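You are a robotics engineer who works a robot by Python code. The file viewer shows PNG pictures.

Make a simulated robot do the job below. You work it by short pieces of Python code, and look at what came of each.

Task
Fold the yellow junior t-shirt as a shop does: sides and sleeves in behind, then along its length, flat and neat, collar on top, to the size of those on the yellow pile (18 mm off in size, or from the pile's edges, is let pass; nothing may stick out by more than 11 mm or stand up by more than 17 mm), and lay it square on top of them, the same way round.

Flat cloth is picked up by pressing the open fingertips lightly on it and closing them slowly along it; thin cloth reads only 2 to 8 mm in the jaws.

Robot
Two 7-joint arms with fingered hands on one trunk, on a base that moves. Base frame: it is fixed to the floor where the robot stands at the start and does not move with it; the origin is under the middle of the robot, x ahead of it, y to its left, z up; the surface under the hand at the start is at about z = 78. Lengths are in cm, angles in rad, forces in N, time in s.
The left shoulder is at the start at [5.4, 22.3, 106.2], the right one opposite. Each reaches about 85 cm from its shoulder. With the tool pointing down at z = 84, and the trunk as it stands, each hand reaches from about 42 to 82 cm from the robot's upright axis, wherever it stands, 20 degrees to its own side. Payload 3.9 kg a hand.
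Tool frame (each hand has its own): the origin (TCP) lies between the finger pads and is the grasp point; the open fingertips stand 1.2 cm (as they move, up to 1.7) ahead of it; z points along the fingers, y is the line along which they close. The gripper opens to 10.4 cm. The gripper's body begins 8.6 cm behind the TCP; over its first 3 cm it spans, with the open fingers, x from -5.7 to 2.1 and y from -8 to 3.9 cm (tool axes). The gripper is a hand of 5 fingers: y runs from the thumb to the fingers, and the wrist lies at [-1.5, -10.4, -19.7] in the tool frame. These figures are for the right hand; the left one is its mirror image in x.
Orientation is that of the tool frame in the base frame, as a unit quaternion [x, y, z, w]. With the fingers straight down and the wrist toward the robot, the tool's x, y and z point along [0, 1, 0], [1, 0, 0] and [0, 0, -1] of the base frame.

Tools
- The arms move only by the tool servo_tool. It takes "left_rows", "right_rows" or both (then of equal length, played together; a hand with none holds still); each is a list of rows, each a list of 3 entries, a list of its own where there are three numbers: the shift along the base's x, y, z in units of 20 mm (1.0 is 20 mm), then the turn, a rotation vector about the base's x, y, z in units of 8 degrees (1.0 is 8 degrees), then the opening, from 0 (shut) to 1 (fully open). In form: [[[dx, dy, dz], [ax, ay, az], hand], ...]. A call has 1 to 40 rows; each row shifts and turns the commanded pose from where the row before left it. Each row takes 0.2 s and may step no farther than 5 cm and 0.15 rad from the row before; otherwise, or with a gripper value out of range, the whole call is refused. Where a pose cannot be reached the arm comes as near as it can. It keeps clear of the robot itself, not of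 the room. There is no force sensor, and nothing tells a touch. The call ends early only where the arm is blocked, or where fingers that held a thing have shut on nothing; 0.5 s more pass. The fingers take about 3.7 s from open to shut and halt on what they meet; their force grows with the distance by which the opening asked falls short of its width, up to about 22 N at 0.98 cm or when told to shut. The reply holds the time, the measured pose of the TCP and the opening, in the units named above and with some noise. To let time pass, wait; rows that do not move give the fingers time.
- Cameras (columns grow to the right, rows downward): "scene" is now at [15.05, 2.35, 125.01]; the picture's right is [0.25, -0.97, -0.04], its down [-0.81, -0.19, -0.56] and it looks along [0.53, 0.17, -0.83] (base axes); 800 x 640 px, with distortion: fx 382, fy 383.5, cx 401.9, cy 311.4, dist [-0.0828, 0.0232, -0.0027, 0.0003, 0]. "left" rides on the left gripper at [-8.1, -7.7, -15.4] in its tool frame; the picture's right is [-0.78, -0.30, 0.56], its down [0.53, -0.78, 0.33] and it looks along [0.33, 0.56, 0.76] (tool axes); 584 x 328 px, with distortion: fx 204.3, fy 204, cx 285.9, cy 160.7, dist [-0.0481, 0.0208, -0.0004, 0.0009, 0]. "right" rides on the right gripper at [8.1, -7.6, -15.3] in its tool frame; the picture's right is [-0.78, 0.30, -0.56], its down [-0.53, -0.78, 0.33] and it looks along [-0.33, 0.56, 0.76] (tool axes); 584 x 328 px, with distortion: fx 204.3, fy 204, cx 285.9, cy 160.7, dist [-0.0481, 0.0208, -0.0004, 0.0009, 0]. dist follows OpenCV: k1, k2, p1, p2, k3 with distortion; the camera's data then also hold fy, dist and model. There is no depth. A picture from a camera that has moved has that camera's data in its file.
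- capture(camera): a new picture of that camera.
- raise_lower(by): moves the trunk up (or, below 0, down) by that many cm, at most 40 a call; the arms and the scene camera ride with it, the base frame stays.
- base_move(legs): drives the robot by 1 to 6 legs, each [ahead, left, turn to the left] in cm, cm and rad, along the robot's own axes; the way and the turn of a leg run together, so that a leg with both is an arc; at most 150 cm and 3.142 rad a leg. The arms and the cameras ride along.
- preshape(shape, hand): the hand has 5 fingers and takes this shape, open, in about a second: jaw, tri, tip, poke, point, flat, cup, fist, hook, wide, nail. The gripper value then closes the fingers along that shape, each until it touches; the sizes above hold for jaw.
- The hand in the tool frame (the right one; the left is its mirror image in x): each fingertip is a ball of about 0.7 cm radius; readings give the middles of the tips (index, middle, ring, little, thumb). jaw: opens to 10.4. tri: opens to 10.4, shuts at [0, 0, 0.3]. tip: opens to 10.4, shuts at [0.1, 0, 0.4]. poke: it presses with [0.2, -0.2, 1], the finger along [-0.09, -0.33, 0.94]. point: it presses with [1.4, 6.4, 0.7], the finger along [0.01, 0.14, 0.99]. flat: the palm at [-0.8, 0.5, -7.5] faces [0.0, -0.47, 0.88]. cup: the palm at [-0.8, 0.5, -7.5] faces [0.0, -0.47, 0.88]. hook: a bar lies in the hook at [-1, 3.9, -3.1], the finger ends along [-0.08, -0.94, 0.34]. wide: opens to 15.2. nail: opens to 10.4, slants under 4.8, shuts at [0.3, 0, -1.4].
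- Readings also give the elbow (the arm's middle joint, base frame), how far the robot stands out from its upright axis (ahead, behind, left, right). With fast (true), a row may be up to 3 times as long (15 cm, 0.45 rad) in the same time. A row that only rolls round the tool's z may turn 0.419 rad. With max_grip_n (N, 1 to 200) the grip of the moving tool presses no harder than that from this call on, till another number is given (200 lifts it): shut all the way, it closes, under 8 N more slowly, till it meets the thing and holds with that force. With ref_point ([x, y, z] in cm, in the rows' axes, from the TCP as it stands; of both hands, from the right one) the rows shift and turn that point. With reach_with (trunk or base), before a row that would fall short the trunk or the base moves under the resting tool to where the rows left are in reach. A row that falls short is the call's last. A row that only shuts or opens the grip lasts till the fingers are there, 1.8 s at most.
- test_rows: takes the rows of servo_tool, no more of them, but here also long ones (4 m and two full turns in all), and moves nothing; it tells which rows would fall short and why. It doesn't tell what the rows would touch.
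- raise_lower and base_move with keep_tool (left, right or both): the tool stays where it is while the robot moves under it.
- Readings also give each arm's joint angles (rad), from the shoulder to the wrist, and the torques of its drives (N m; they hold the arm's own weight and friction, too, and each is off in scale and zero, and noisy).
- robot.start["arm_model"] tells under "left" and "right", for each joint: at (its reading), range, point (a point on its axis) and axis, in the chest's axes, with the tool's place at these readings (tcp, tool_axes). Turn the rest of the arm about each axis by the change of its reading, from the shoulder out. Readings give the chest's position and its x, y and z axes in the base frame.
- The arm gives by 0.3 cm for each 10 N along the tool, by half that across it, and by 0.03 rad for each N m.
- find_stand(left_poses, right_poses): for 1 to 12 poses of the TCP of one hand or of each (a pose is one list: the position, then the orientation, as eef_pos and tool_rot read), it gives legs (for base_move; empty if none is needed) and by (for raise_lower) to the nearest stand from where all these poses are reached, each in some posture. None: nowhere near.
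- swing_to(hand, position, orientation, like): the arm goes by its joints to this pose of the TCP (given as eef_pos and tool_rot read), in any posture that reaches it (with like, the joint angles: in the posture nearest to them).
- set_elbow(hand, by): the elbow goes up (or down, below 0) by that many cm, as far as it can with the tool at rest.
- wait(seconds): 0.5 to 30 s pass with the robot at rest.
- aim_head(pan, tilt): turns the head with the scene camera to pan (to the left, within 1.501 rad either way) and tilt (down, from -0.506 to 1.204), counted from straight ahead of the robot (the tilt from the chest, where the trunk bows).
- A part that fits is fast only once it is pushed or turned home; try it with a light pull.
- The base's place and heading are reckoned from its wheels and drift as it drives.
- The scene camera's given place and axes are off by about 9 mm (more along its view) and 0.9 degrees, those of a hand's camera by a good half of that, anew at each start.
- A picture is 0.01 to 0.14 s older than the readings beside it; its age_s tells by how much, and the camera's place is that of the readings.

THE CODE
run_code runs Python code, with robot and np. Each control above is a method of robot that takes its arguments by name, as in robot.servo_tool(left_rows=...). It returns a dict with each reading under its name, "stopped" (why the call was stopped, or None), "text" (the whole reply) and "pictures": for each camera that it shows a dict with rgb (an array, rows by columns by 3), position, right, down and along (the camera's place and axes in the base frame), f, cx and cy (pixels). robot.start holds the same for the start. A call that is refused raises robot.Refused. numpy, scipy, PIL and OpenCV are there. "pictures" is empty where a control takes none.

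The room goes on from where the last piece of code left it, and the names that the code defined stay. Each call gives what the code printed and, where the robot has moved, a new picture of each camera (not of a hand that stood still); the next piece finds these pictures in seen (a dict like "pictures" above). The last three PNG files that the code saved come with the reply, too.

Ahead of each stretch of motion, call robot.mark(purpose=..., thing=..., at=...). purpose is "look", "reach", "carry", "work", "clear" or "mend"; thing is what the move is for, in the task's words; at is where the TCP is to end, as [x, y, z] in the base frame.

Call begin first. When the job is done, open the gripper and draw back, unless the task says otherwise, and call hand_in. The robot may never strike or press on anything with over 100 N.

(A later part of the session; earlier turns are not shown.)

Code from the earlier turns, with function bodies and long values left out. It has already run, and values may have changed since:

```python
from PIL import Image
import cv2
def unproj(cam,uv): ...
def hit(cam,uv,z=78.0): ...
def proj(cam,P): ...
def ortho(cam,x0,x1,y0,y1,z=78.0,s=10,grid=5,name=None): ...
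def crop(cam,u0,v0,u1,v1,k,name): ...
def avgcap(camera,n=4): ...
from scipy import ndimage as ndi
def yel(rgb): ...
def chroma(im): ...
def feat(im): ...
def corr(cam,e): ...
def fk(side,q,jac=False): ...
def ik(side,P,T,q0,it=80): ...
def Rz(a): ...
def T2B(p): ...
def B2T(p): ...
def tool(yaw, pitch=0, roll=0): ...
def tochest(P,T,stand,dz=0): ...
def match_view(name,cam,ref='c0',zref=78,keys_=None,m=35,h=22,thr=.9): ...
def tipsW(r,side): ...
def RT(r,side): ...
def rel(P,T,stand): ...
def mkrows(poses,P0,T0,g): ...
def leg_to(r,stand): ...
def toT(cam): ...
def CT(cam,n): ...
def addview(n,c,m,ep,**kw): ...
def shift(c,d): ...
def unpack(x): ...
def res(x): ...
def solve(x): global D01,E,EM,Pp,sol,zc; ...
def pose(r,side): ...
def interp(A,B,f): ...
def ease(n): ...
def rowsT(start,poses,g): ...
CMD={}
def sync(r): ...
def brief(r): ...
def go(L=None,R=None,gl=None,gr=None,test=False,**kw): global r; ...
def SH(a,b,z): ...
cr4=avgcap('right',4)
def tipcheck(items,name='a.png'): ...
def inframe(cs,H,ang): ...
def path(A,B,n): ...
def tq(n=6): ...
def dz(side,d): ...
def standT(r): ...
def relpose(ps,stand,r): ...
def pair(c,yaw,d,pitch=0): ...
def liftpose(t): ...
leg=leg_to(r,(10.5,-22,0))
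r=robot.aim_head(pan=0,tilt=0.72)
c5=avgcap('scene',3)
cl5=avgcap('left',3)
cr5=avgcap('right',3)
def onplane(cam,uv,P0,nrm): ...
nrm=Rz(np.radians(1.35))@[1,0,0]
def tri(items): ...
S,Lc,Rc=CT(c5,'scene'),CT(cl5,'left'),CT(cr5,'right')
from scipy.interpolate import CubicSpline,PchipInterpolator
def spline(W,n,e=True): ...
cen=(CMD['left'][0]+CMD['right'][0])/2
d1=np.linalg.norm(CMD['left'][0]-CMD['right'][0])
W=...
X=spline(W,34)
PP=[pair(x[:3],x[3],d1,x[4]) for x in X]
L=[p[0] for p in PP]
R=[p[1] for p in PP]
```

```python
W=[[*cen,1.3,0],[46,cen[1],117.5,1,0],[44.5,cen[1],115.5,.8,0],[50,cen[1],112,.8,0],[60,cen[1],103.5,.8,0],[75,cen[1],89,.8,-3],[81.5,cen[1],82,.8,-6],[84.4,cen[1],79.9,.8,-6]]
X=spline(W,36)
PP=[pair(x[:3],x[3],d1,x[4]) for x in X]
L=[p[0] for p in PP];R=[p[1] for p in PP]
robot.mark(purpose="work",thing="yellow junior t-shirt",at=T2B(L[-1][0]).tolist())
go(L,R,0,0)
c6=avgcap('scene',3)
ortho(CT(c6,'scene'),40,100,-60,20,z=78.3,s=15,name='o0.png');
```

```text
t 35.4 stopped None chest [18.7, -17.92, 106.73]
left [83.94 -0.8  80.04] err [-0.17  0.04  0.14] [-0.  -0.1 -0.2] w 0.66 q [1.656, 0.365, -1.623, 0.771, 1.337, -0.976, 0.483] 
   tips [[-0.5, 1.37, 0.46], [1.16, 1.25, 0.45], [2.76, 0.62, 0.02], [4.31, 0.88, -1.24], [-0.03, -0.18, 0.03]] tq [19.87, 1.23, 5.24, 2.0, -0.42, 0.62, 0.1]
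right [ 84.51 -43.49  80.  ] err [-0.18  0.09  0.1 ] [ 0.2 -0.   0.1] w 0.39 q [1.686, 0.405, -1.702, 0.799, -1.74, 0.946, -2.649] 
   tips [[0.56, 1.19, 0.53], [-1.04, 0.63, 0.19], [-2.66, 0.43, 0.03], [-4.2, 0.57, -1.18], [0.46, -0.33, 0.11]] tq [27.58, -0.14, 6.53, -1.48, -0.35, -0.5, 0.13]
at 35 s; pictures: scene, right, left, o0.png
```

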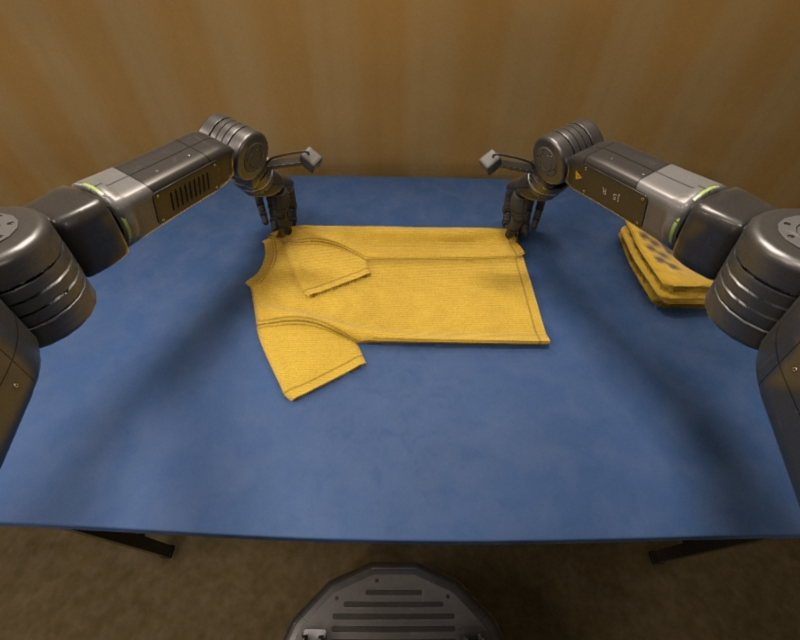

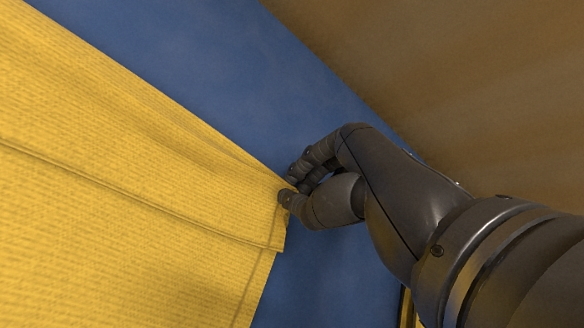

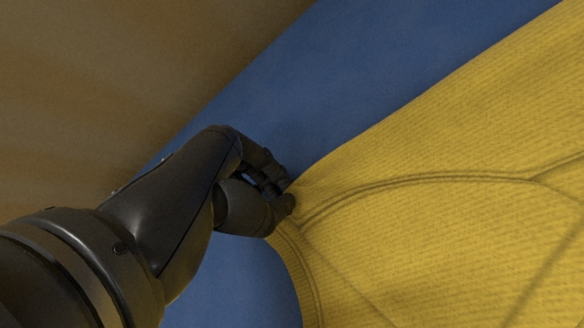

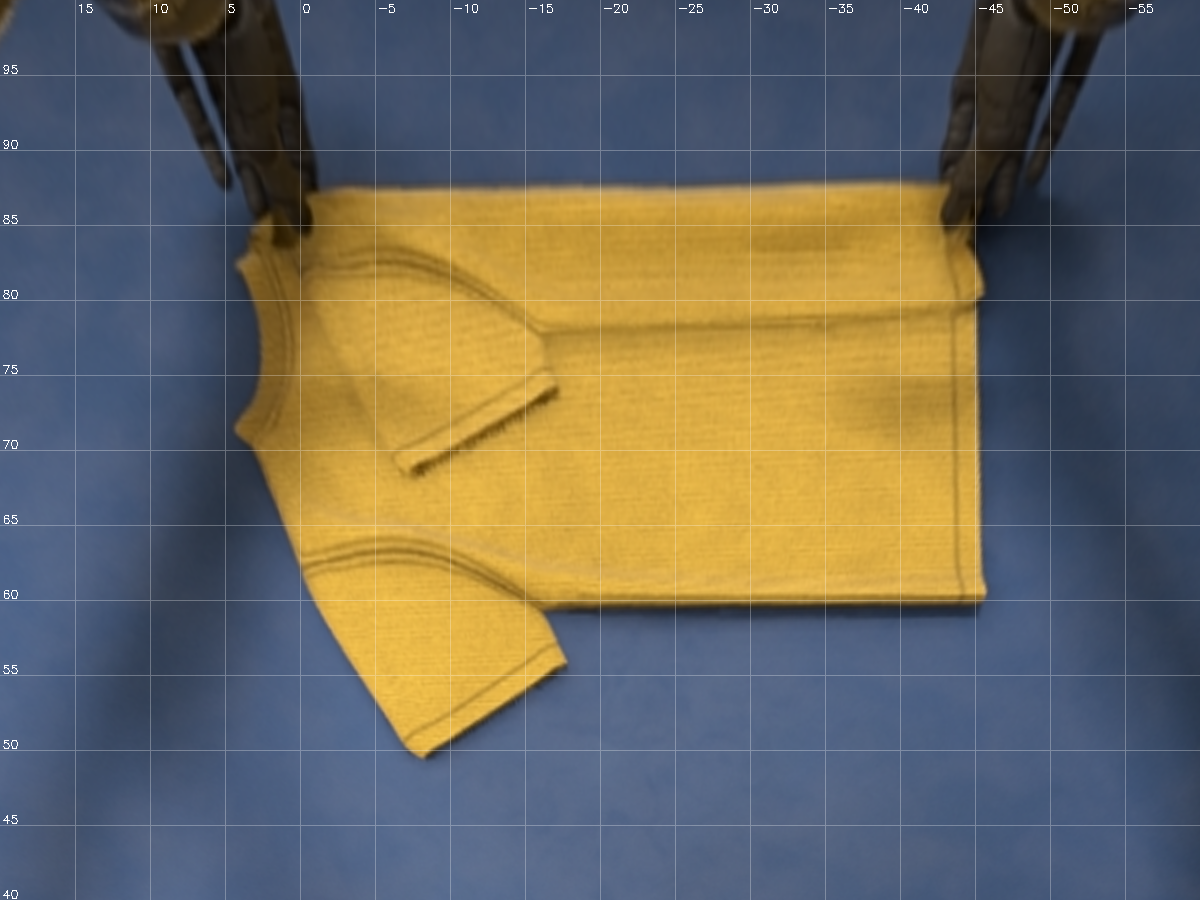

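```python
robot.mark(purpose="clear",thing="yellow junior t-shirt",at=T2B([70,-3,90]).tolist())
def offs(side,ds,Ts=None): return [(CMD[side][0]+np.array(d,float),CMD[side][1] if Ts is None else Ts[i]) for i,d in enumerate(ds)]
ds=[[0,0,0],[0.1,0,.1],[.3,0,.2],[.5,0,.3],[.7,0,.5],[1,0,1.2],[1,0,2.8],[0,0,5],[-2.5,0,7.3],[-6,0,9],[-10,0,10],[-13,0,10]]
g=[.1,.16,.22,.28,.34,.38,.4,.4,.4,.4,.4,.4]
Ts=[tool(.8,p) for p in (-6,-6,-6,-6,-6,-6,-5,-3,-1,0,0,0)]
go(offs('left',ds,Ts),offs('right',ds,Ts),g,g)
c7=avgcap('scene',4);cl7=avgcap('left',3);cr7=avgcap('right',3)
ortho(CT(c7,'scene'),40,100,-60,20,z=78.3,s=15,name='o0.png')
Image.fromarray(np.hstack([ortho(CT(cl7,'left'),55,95,-35,10,z=78.5,s=15),ortho(CT(cr7,'right'),55,95,-55,-10,z=78.5,s=15)])).save('o1.png')
```

```text
t 38.9 stopped None chest [18.62, -17.95, 106.74]
left [70.94 -0.82 90.  ] err [-0.16  0.02  0.1 ] [ 0.2  0.1 -0.1] w 4.0 q [1.89, 0.798, -1.686, 1.691, 1.159, -1.169, 0.988] 
   tips [[-0.65, 2.83, 0.48], [1.06, 2.85, 0.39], [2.66, 2.88, -0.06], [4.3, 3.0, -1.18], [-0.03, -2.9, 0.3]] tq [15.0, -0.85, 8.47, 1.83, -0.64, 0.47, 0.09]
right [ 71.53 -43.53  90.  ] err [-0.17  0.05  0.1 ] [-0.  -0.2 -0.1] w 3.98 q [1.946, 0.827, -1.765, 1.709, -1.963, 1.129, -2.135] 
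   tips [[0.64, 2.79, 0.4], [-1.15, 2.8, 0.46], [-2.68, 2.81, 0.04], [-4.23, 2.93, -1.09], [0.01, -2.77, 0.31]] tq [20.32, -2.43, 10.04, -1.54, -0.77, -0.46, 0.07]
at 39 s; pictures: scene, right, left, o0.png, o1.png
```

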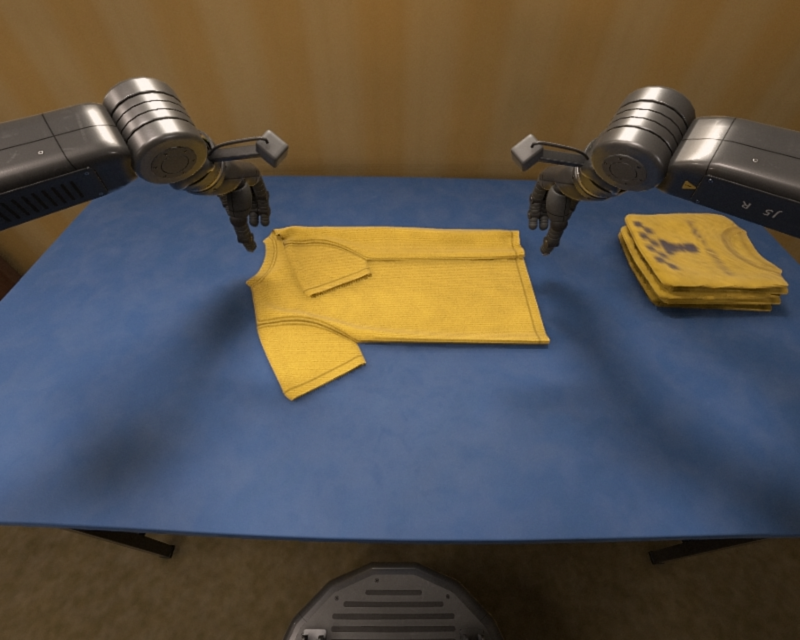

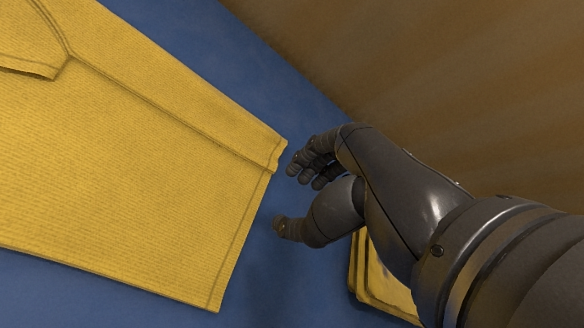

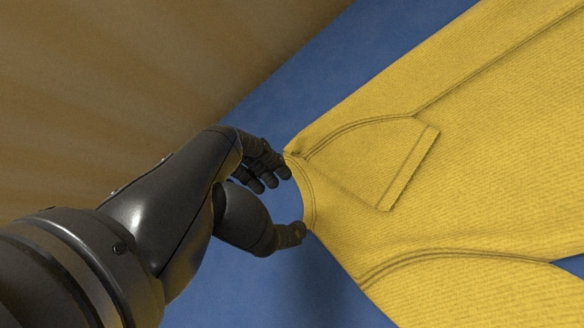

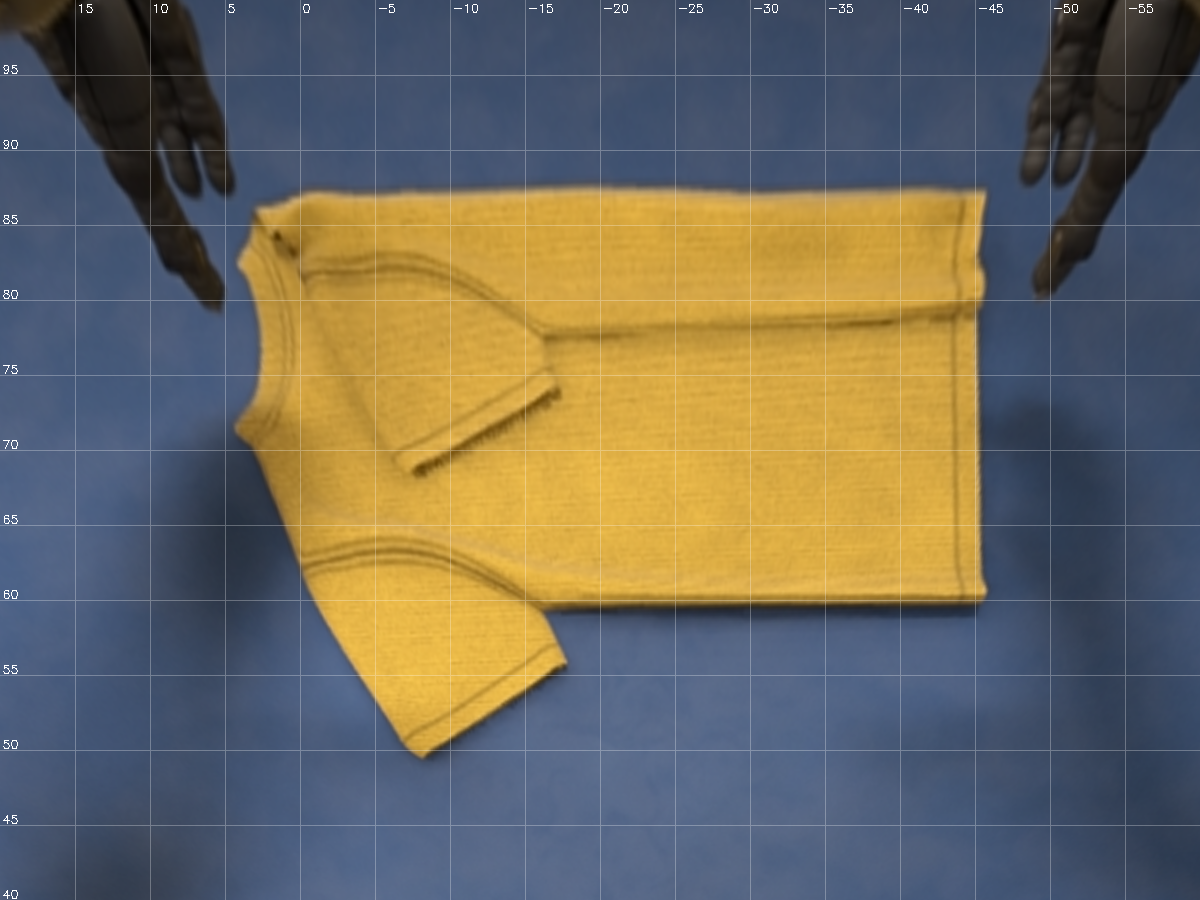

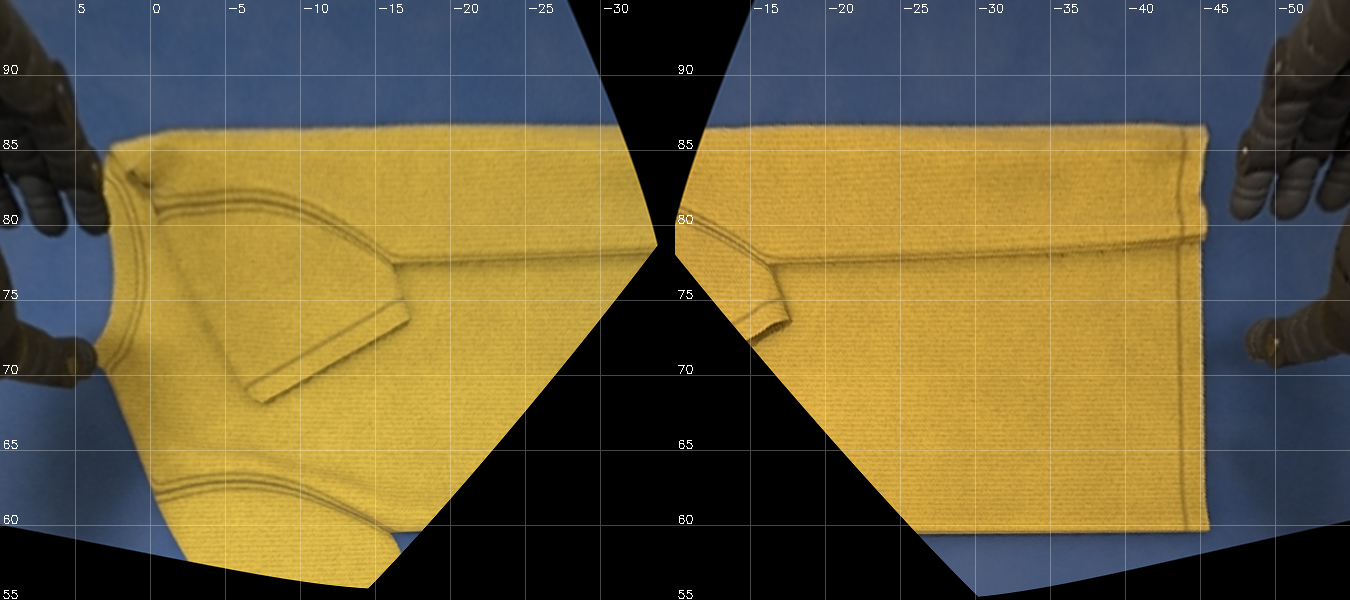

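```python
crop(cl7,255,125,345,205,10,'a.png')
uf=66.65
nL=Rz(np.radians(32))@[1,0,0]
eL=np.array([51.7,-11.4,0]);eR=np.array([59.5,-43.3,0])
GL=(eL+nL*2.25+[0,0,79.0],tool(32,2));GR=(eR+[2.25,0,79.0],tool(0,2))
def up(p,d): return (p[0]+np.array(d if np.ndim(d) else [0,0,d]),p[1])
Lt=[up(GL,4),GL,(np.array([66,-9.5,89]),tool(0)),(np.array([77.8,-9.3,80]),tool(-32,-5))]
Rt=[up(GR,4),GR,(np.array([66,-43.3,82.5]),tool(0)),(np.array([69.3,-43.3,80]),tool(0,-10))]
go(Lt,Rt,.3,.3,test=True);
```

```text
every row is in reach
left fingertips at the last pose, as now bent (base frame): [[79.3, 13.2, 79.5], [79.8, 14.9, 79.5], [80.3, 16.4, 79.9], [80.9, 17.9, 81.1], [74.0, 15.2, 80.1]]
right fingertips at the last pose, as now bent (base frame): [[81.3, -19.1, 79.2], [81.8, -20.7, 79.2], [82.3, -22.2, 79.6], [83.2, -23.5, 80.8], [76.2, -21.3, 80.3]]
at 39 s; pictures: scene, a.png
```

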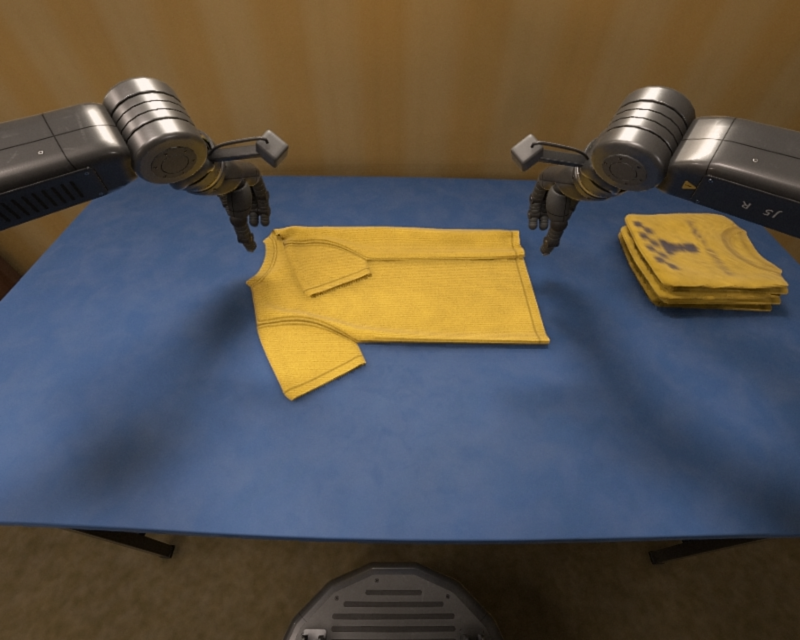

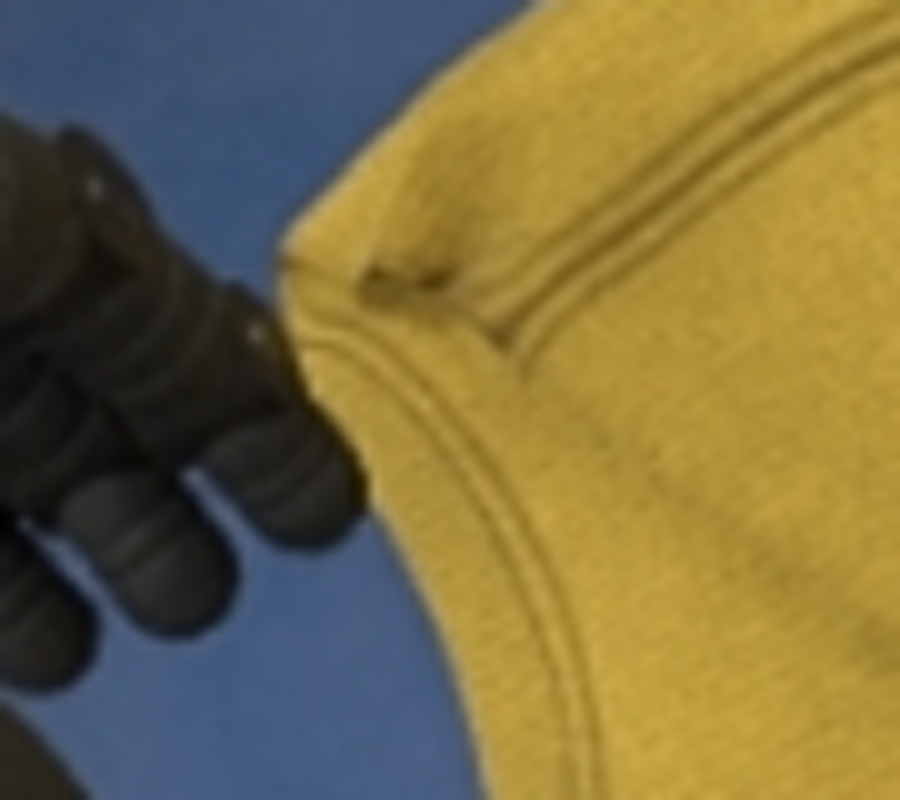

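```python
def curve(A,B,n,lift=0,zlag=1.0):
    out=[]
    for x in ease(n):
        p=interp(A,B,x);P=p[0].copy();P[2]=A[0][2]+(B[0][2]-A[0][2])*x**zlag+lift*4*x*(1-x);out.append((P,p[1]))
    return out
robot.mark(purpose="reach",thing="sleeve and side of the t-shirt",at=T2B(GL[0]).tolist())
go(curve(CMD['left'],up(GL,2),9,zlag=1.5),curve(CMD['right'],up(GR,2),9,zlag=1.5),.3,.3)
cl8=avgcap('left',3);cr8=avgcap('right',3)
def marktips(im,side,x0,x1,y0,y1,s):
    W=B2T(tipsW(r,side))
    for p in W: cv2.circle(im,(int((y1-p[1])*s),int((x1-p[0])*s)),int(.7*s),(255,0,0),1)
    return im
Image.fromarray(np.hstack([marktips(ortho(CT(cl8,'left'),45,70,-25,5,z=78.2,s=25),'left',45,70,-25,5,25),marktips(ortho(CT(cr8,'right'),50,75,-52,-25,z=78.2,s=25),'right',50,75,-52,-25,25)])).save('o1.png')
```

```text
t 42.0 stopped None chest [18.55, -18.04, 106.7]
left [ 53.44 -10.22  81.24] err [-0.17 -0.01  0.24] [ 0.1 -0.2 -0.3] w 3.17 q [1.763, 0.52, -1.813, 2.229, 0.927, -1.808, 2.239] 
   tips [[-0.67, 2.16, 0.46], [1.09, 2.24, 0.41], [2.64, 2.3, -0.01], [4.3, 2.47, -1.18], [0.01, -2.44, 0.27]] tq [13.05, 0.59, 6.47, 2.49, -0.68, -0.36, 0.05]
right [ 61.55 -43.25  81.15] err [-0.2   0.05  0.15] [0.  0.2 0.2] w 3.14 q [1.792, 0.995, -1.845, 2.122, -2.332, 1.15, -1.775] 
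   tips [[0.56, 2.33, 0.38], [-1.05, 2.3, 0.38], [-2.73, 2.37, 0.0], [-4.33, 2.51, -1.23], [0.01, -2.31, 0.28]] tq [15.94, -1.21, 8.76, 0.1, -0.92, -0.14, 0.05]
at 42 s; pictures: scene, right, left, o1.png
```

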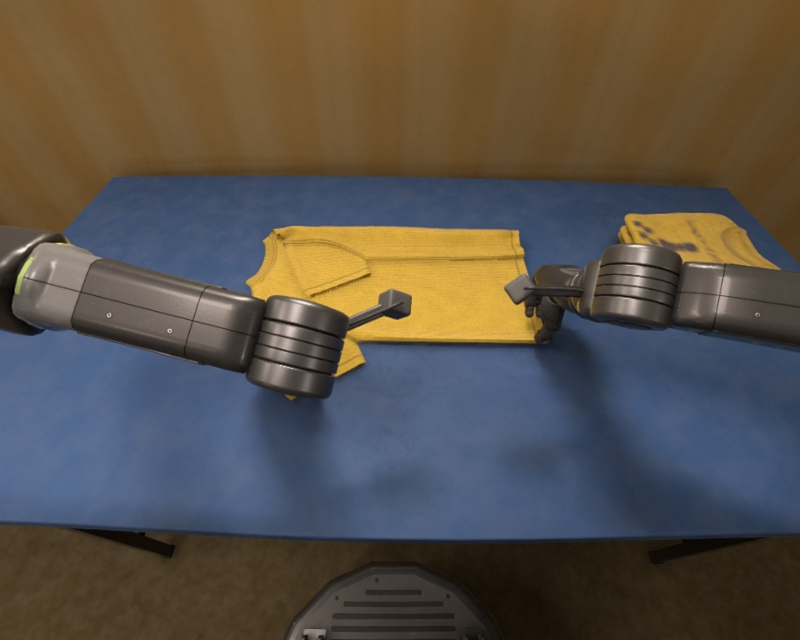

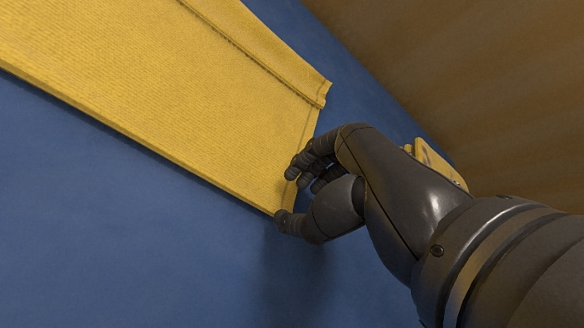

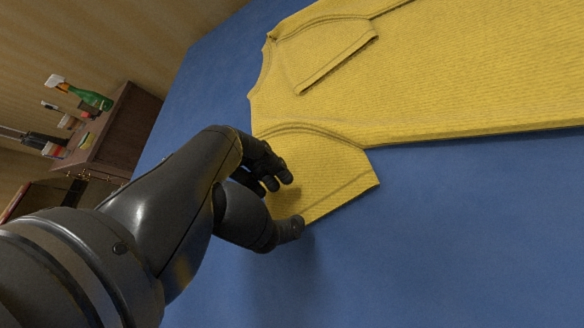

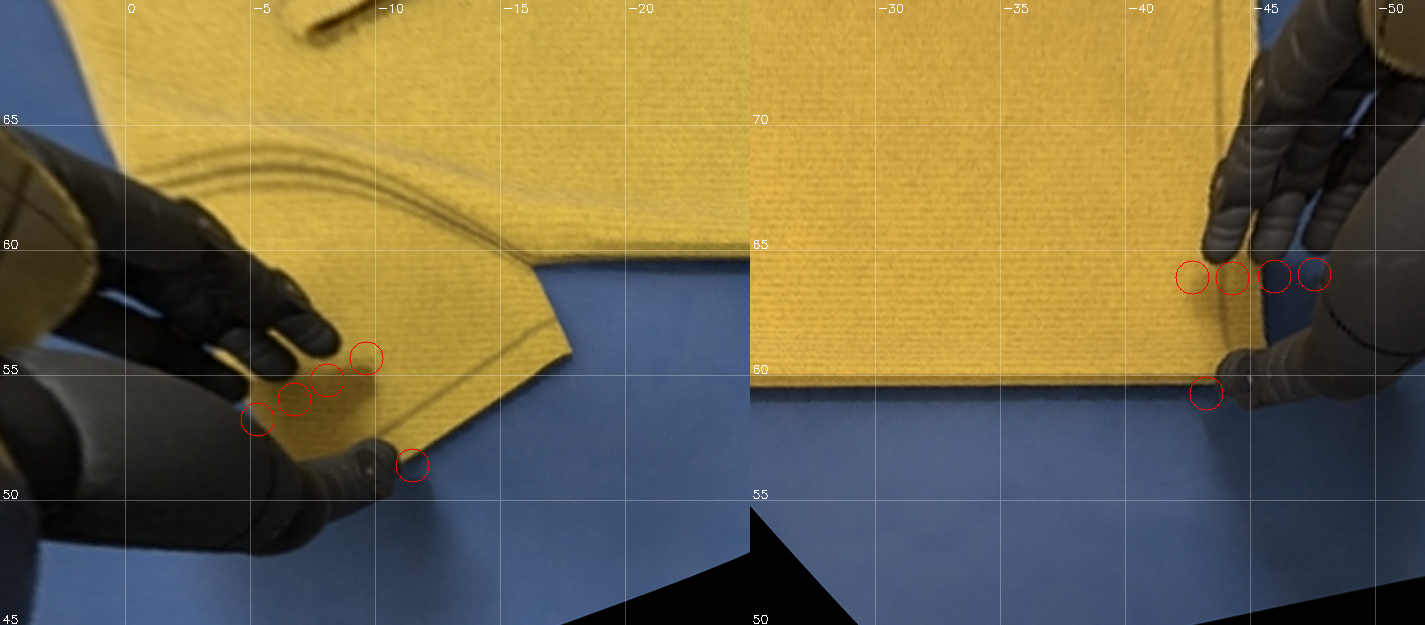

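```python
GL=(GL[0]+nL*.3+[0,0,-.17],GL[1]);GR=(GR[0]+[.5,.1,-.1],GR[1])
go(path(CMD['left'],GL,3),path(CMD['right'],GR,3),.3,.3)
```

```text
t 43.1 stopped None chest [18.41, -18.08, 106.73]
left [ 53.63 -10.12  79.29] err [-0.23 -0.07  0.46] [-0.2 -0.1 -0.3] w 3.2 q [1.721, 0.522, -1.843, 2.206, 0.871, -1.782, 2.241] 
   tips [[-0.67, 2.16, 0.46], [1.09, 2.24, 0.41], [2.64, 2.3, -0.01], [4.3, 2.47, -1.18], [0.01, -2.44, 0.27]] tq [11.15, 1.12, 4.65, 2.04, -0.21, -0.07, 0.0]
right [ 61.98 -43.13  79.28] err [-0.27  0.07  0.38] [0.1 0.1 0.2] w 3.16 q [1.745, 0.976, -1.855, 2.089, -2.382, 1.119, -1.756] 
   tips [[0.67, 2.22, 0.43], [-1.09, 2.2, 0.33], [-2.73, 2.37, 0.0], [-4.33, 2.51, -1.23], [0.01, -2.31, 0.28]] tq [14.95, -1.34, 6.66, -0.79, -0.39, -0.05, 0.01]
at 43 s; pictures: scene, right, left
```

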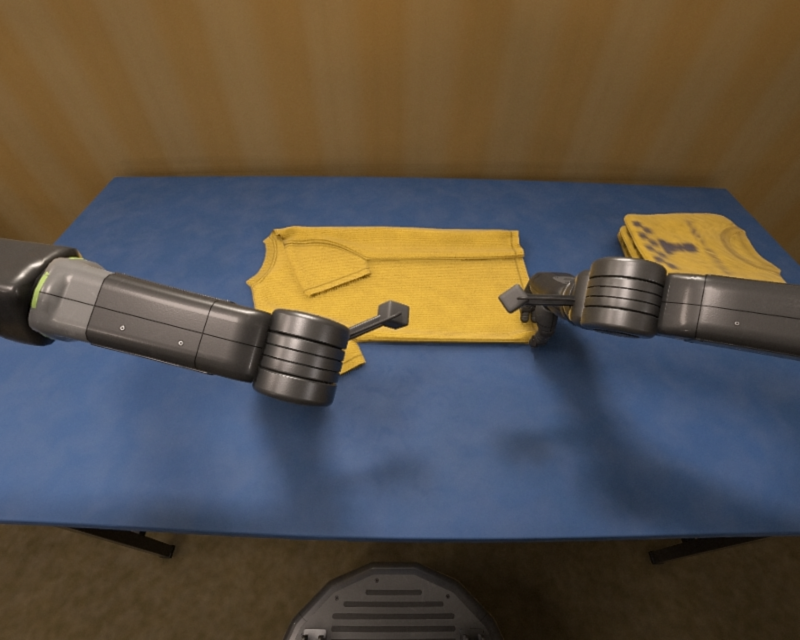

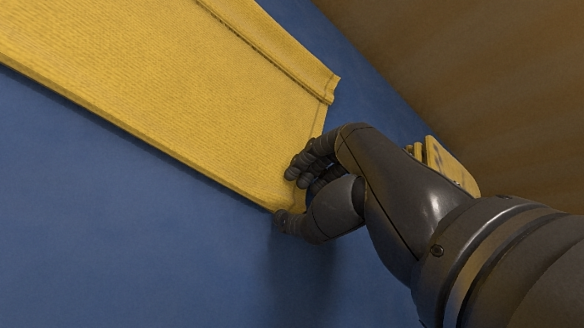

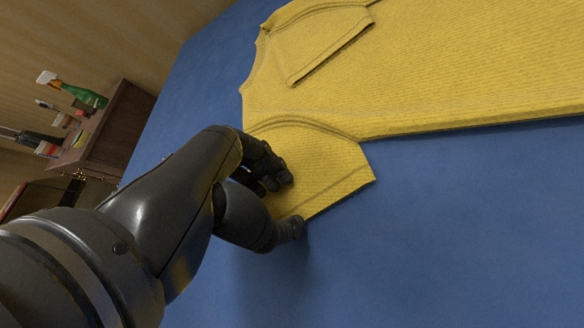

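```python
cr9=avgcap('right',5);cl9=avgcap('left',5)
def z_(c,u0,v0,u1,v1,k): return cv2.resize(c['rgb'][v0:v1,u0:u1],None,fx=k,fy=k,interpolation=cv2.INTER_CUBIC)
Image.fromarray(np.vstack([np.hstack([z_(cr9,150,140,320,250,5),z_(cr4,120,200,290,310,5)]),np.hstack([z_(cl9,320,90,490,200,5),z_(cr7,90,218,260,328,5)])])).save('a.png')
```

```text
at 43 s; pictures: a.png
```

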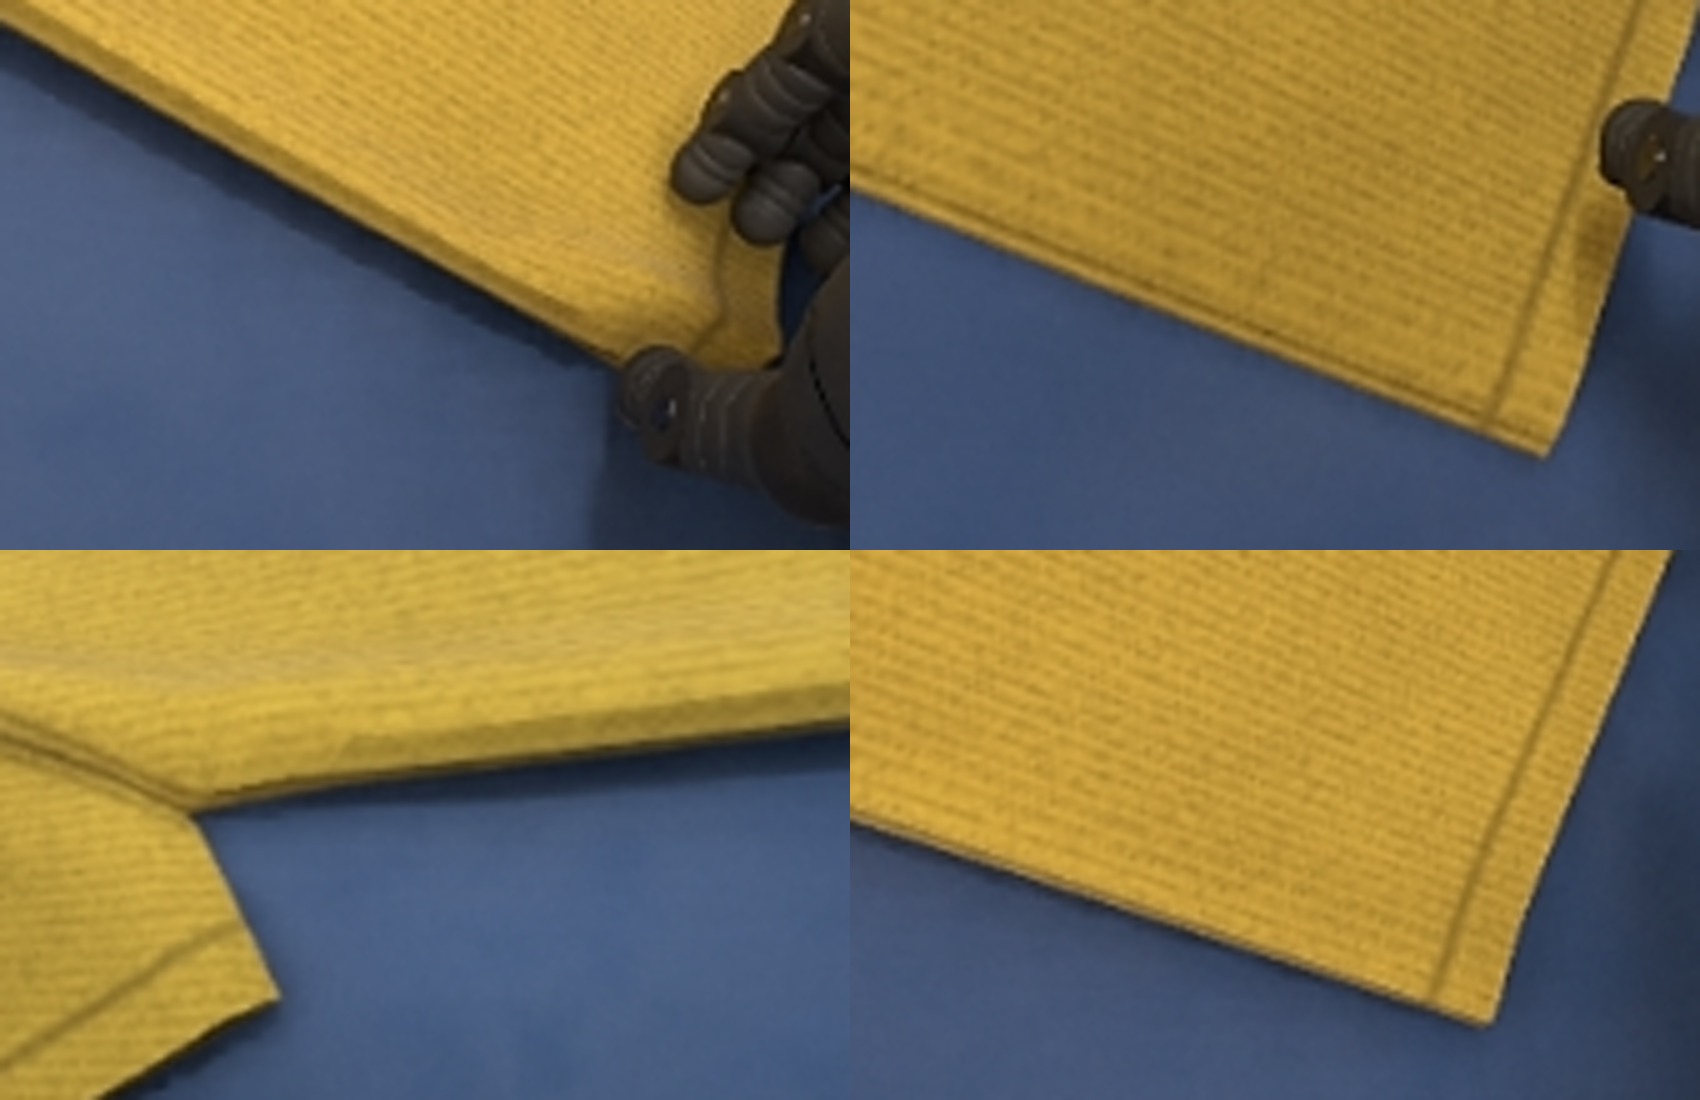

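```python
robot.mark(purpose="work",thing="sleeve and side of the t-shirt",at=T2B(GL[0]).tolist())
g=[.26,.22,.18,.14,0,0];sh=[.2,.4,.6,.8,.95,.95]
go(offs('left',[nL*x for x in sh]),offs('right',[[x,0,0] for x in sh]),g,g)
def handzoom(name='a.png',w=100):
    a=avgcap('left',3);b=avgcap('right',3)
    k=800//(2*w)
    Image.fromarray(np.hstack([z_(a,300-w,195-w,300+w,195+w,k),z_(b,284-w,195-w,284+w,195+w,k)])).save(name)
    return a,b
handzoom();
```

```text
t 44.8 stopped None chest [18.42, -18.08, 106.8]
left [54.45 -9.54 79.18] err [-0.22  0.01  0.35] [-0.1 -0.4 -0.3] w 1.22 q [1.721, 0.538, -1.85, 2.189, 0.855, -1.761, 2.217] 
   tips [[-0.58, 1.27, 0.32], [1.08, 0.95, 0.14], [2.71, 0.96, 0.06], [4.21, 1.17, -1.26], [-0.17, -0.14, -0.1]] tq [11.82, 0.81, 5.08, 2.83, -0.27, -0.04, 0.05]
right [ 62.96 -43.13  79.23] err [-0.24  0.07  0.33] [-0.   0.1  0.2] w 1.07 q [1.758, 0.956, -1.871, 2.053, -2.372, 1.096, -1.765] 
   tips [[0.56, 1.27, 0.39], [-1.09, 1.21, 0.27], [-2.63, 0.79, -0.03], [-4.3, 1.0, -1.18], [0.23, -0.23, -0.14]] tq [14.69, -1.03, 7.12, -0.13, -0.53, -0.17, 0.09]
at 45 s; pictures: scene, right, left, a.png
```

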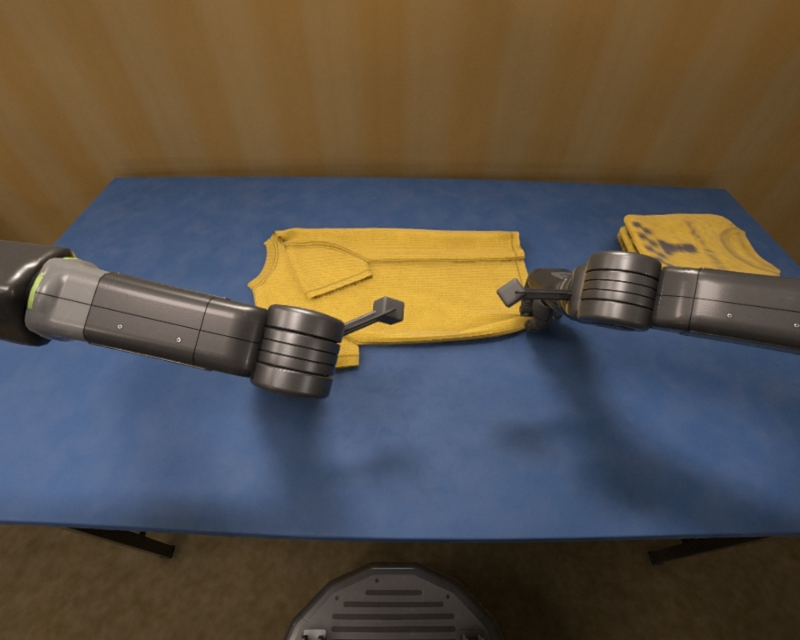

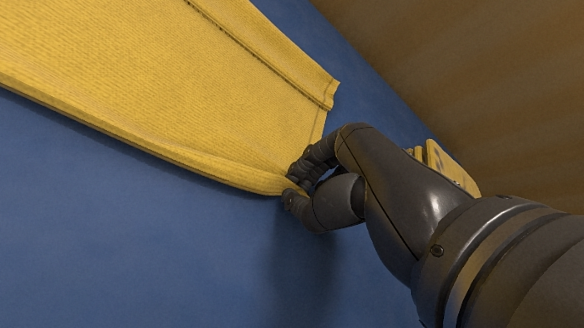

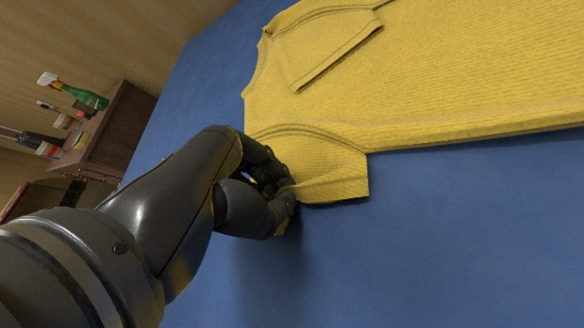

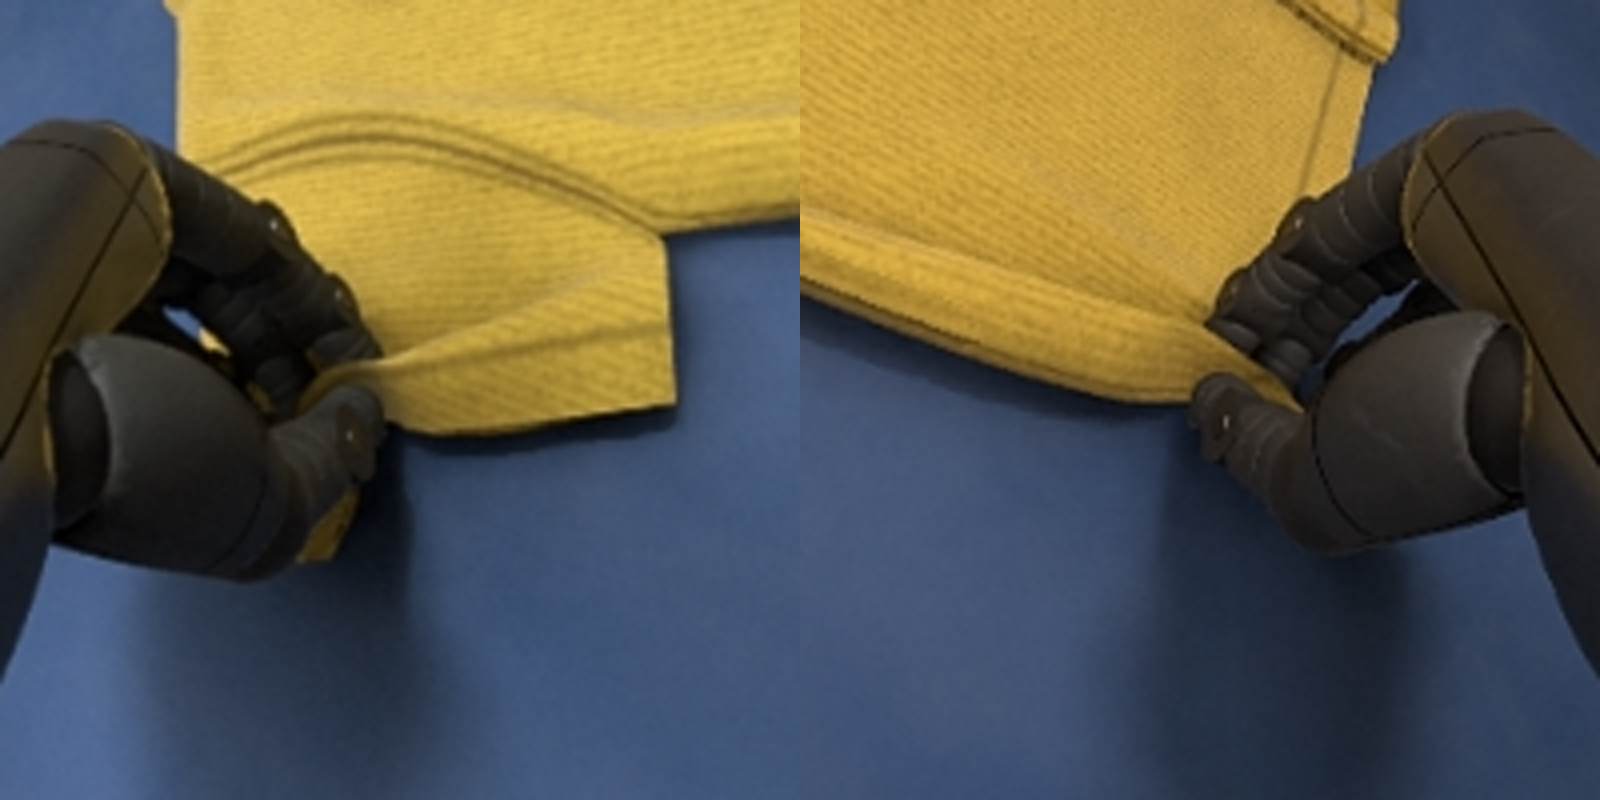

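```python
def edges(cam,vs,z,u0,u1):
    # yellow extent along u for given v (table frame), on plane z
    out=[]
    for v in vs:
        us=np.arange(u0,u1,.05);uv=proj(cam,np.c_[us,np.full_like(us,v),np.full_like(us,z)])
        f=cam['rgb'].astype('f4');y=ndi.map_coordinates(f[...,0]-f[...,2],[uv[:,1],uv[:,0]],order=1)
        i=np.where(y>35)[0];out.append((v,round(us[i[0]],2),round(us[i[-1]],2)) if len(i) else (v,None,None))
    return out
c10=avgcap('scene',3)
print(edges(CT(c7,'scene'),[-3,-10,-20,-30,-42],78.5,55,95));print(edges(CT(c10,'scene'),[-3,-10,-20,-30,-42],78.5,55,95))
```

```text
[(-3, np.float64(56.45), np.float64(86.8)), (-10, np.float64(55.0), np.float64(86.9)), (-20, np.float64(59.35), np.float64(87.2)), (-30, np.float64(59.5), np.float64(86.85)), (-42, np.float64(59.55), np.float64(87.1))]
[(-3, np.float64(66.05), np.float64(86.45)), (-10, np.float64(64.55), np.float64(86.6)), (-20, np.float64(59.0), np.float64(86.9)), (-30, np.float64(59.9), np.float64(86.65)), (-42, np.float64(62.45), np.float64(86.85))]
at 45 s; pictures: none, as the robot has not moved
```

```python
A_L,A_R=CMD['left'],CMD['right']
B_L=np.array([76.9,-9.0,80.2]);B_R=np.array([68.7,-43.2,79.9])
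def foldpose(th):
    k=(1-np.cos(th))/2
    PL=A_L[0]+(B_L-A_L[0])*k+[0,0,9.3*np.sin(th)]
    PR=A_R[0]+(B_R-A_R[0])*k+[0,0,3.2*np.sin(th)**.7]
    return (PL,tool(32-64*k,2-10*k)),(PR,tool(0,2-14*k))
PP=[foldpose(t) for t in np.pi*.55*ease(13)]
go([p[0] for p in PP],[p[1] for p in PP],0,0);
```

```text
t 48.1 stopped None chest [18.58, -17.99, 106.76]
left [67.37 -9.27 89.01] err [-0.15 -0.04  0.2 ] [-0.1 -0.2  0.1] w 0.44 q [1.881, 0.66, -1.679, 1.765, 1.182, -1.23, 1.087] 
   tips [[-0.63, 1.19, 0.49], [1.11, 0.73, 0.19], [2.73, 0.47, 0.0], [4.29, 0.7, -1.12], [-0.19, -0.31, 0.02]] tq [15.37, 0.46, 8.03, 1.85, -0.69, 0.45, 0.09]
right [ 66.16 -43.01  82.82] err [-0.22  0.19  0.17] [ 0.1  0.1 -0.1] w 0.1 q [1.848, 0.871, -1.813, 1.847, -2.023, 1.134, -2.009] 
   tips [[0.71, 1.16, 0.48], [-1.14, 0.41, 0.21], [-2.71, 0.3, -0.02], [-4.29, 0.45, -1.14], [0.29, -0.15, 0.04]] tq [20.07, -0.64, 9.01, -0.86, -0.72, -0.26, 0.16]
at 48 s; pictures: scene, right, left
```

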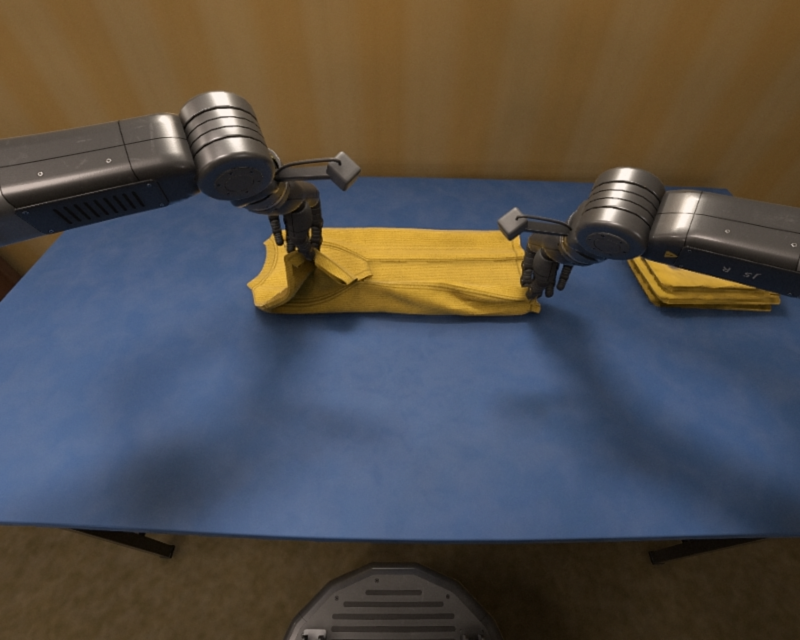

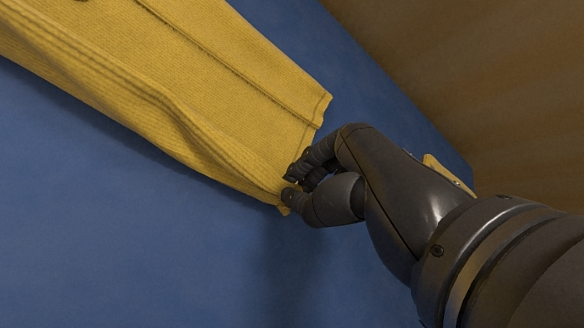

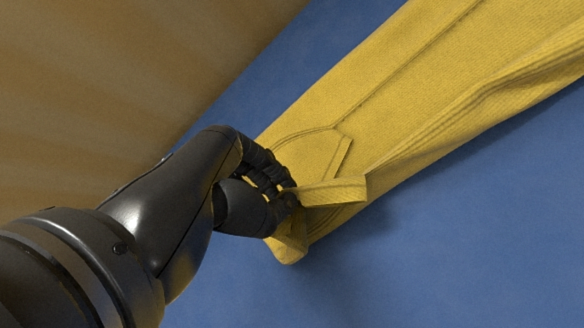

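```python
a,b=handzoom(w=100)
c11=avgcap('scene',4);crop(c11,235,200,565,330,5,'b.png')
```

```text
at 48 s; pictures: a.png, b.png
```

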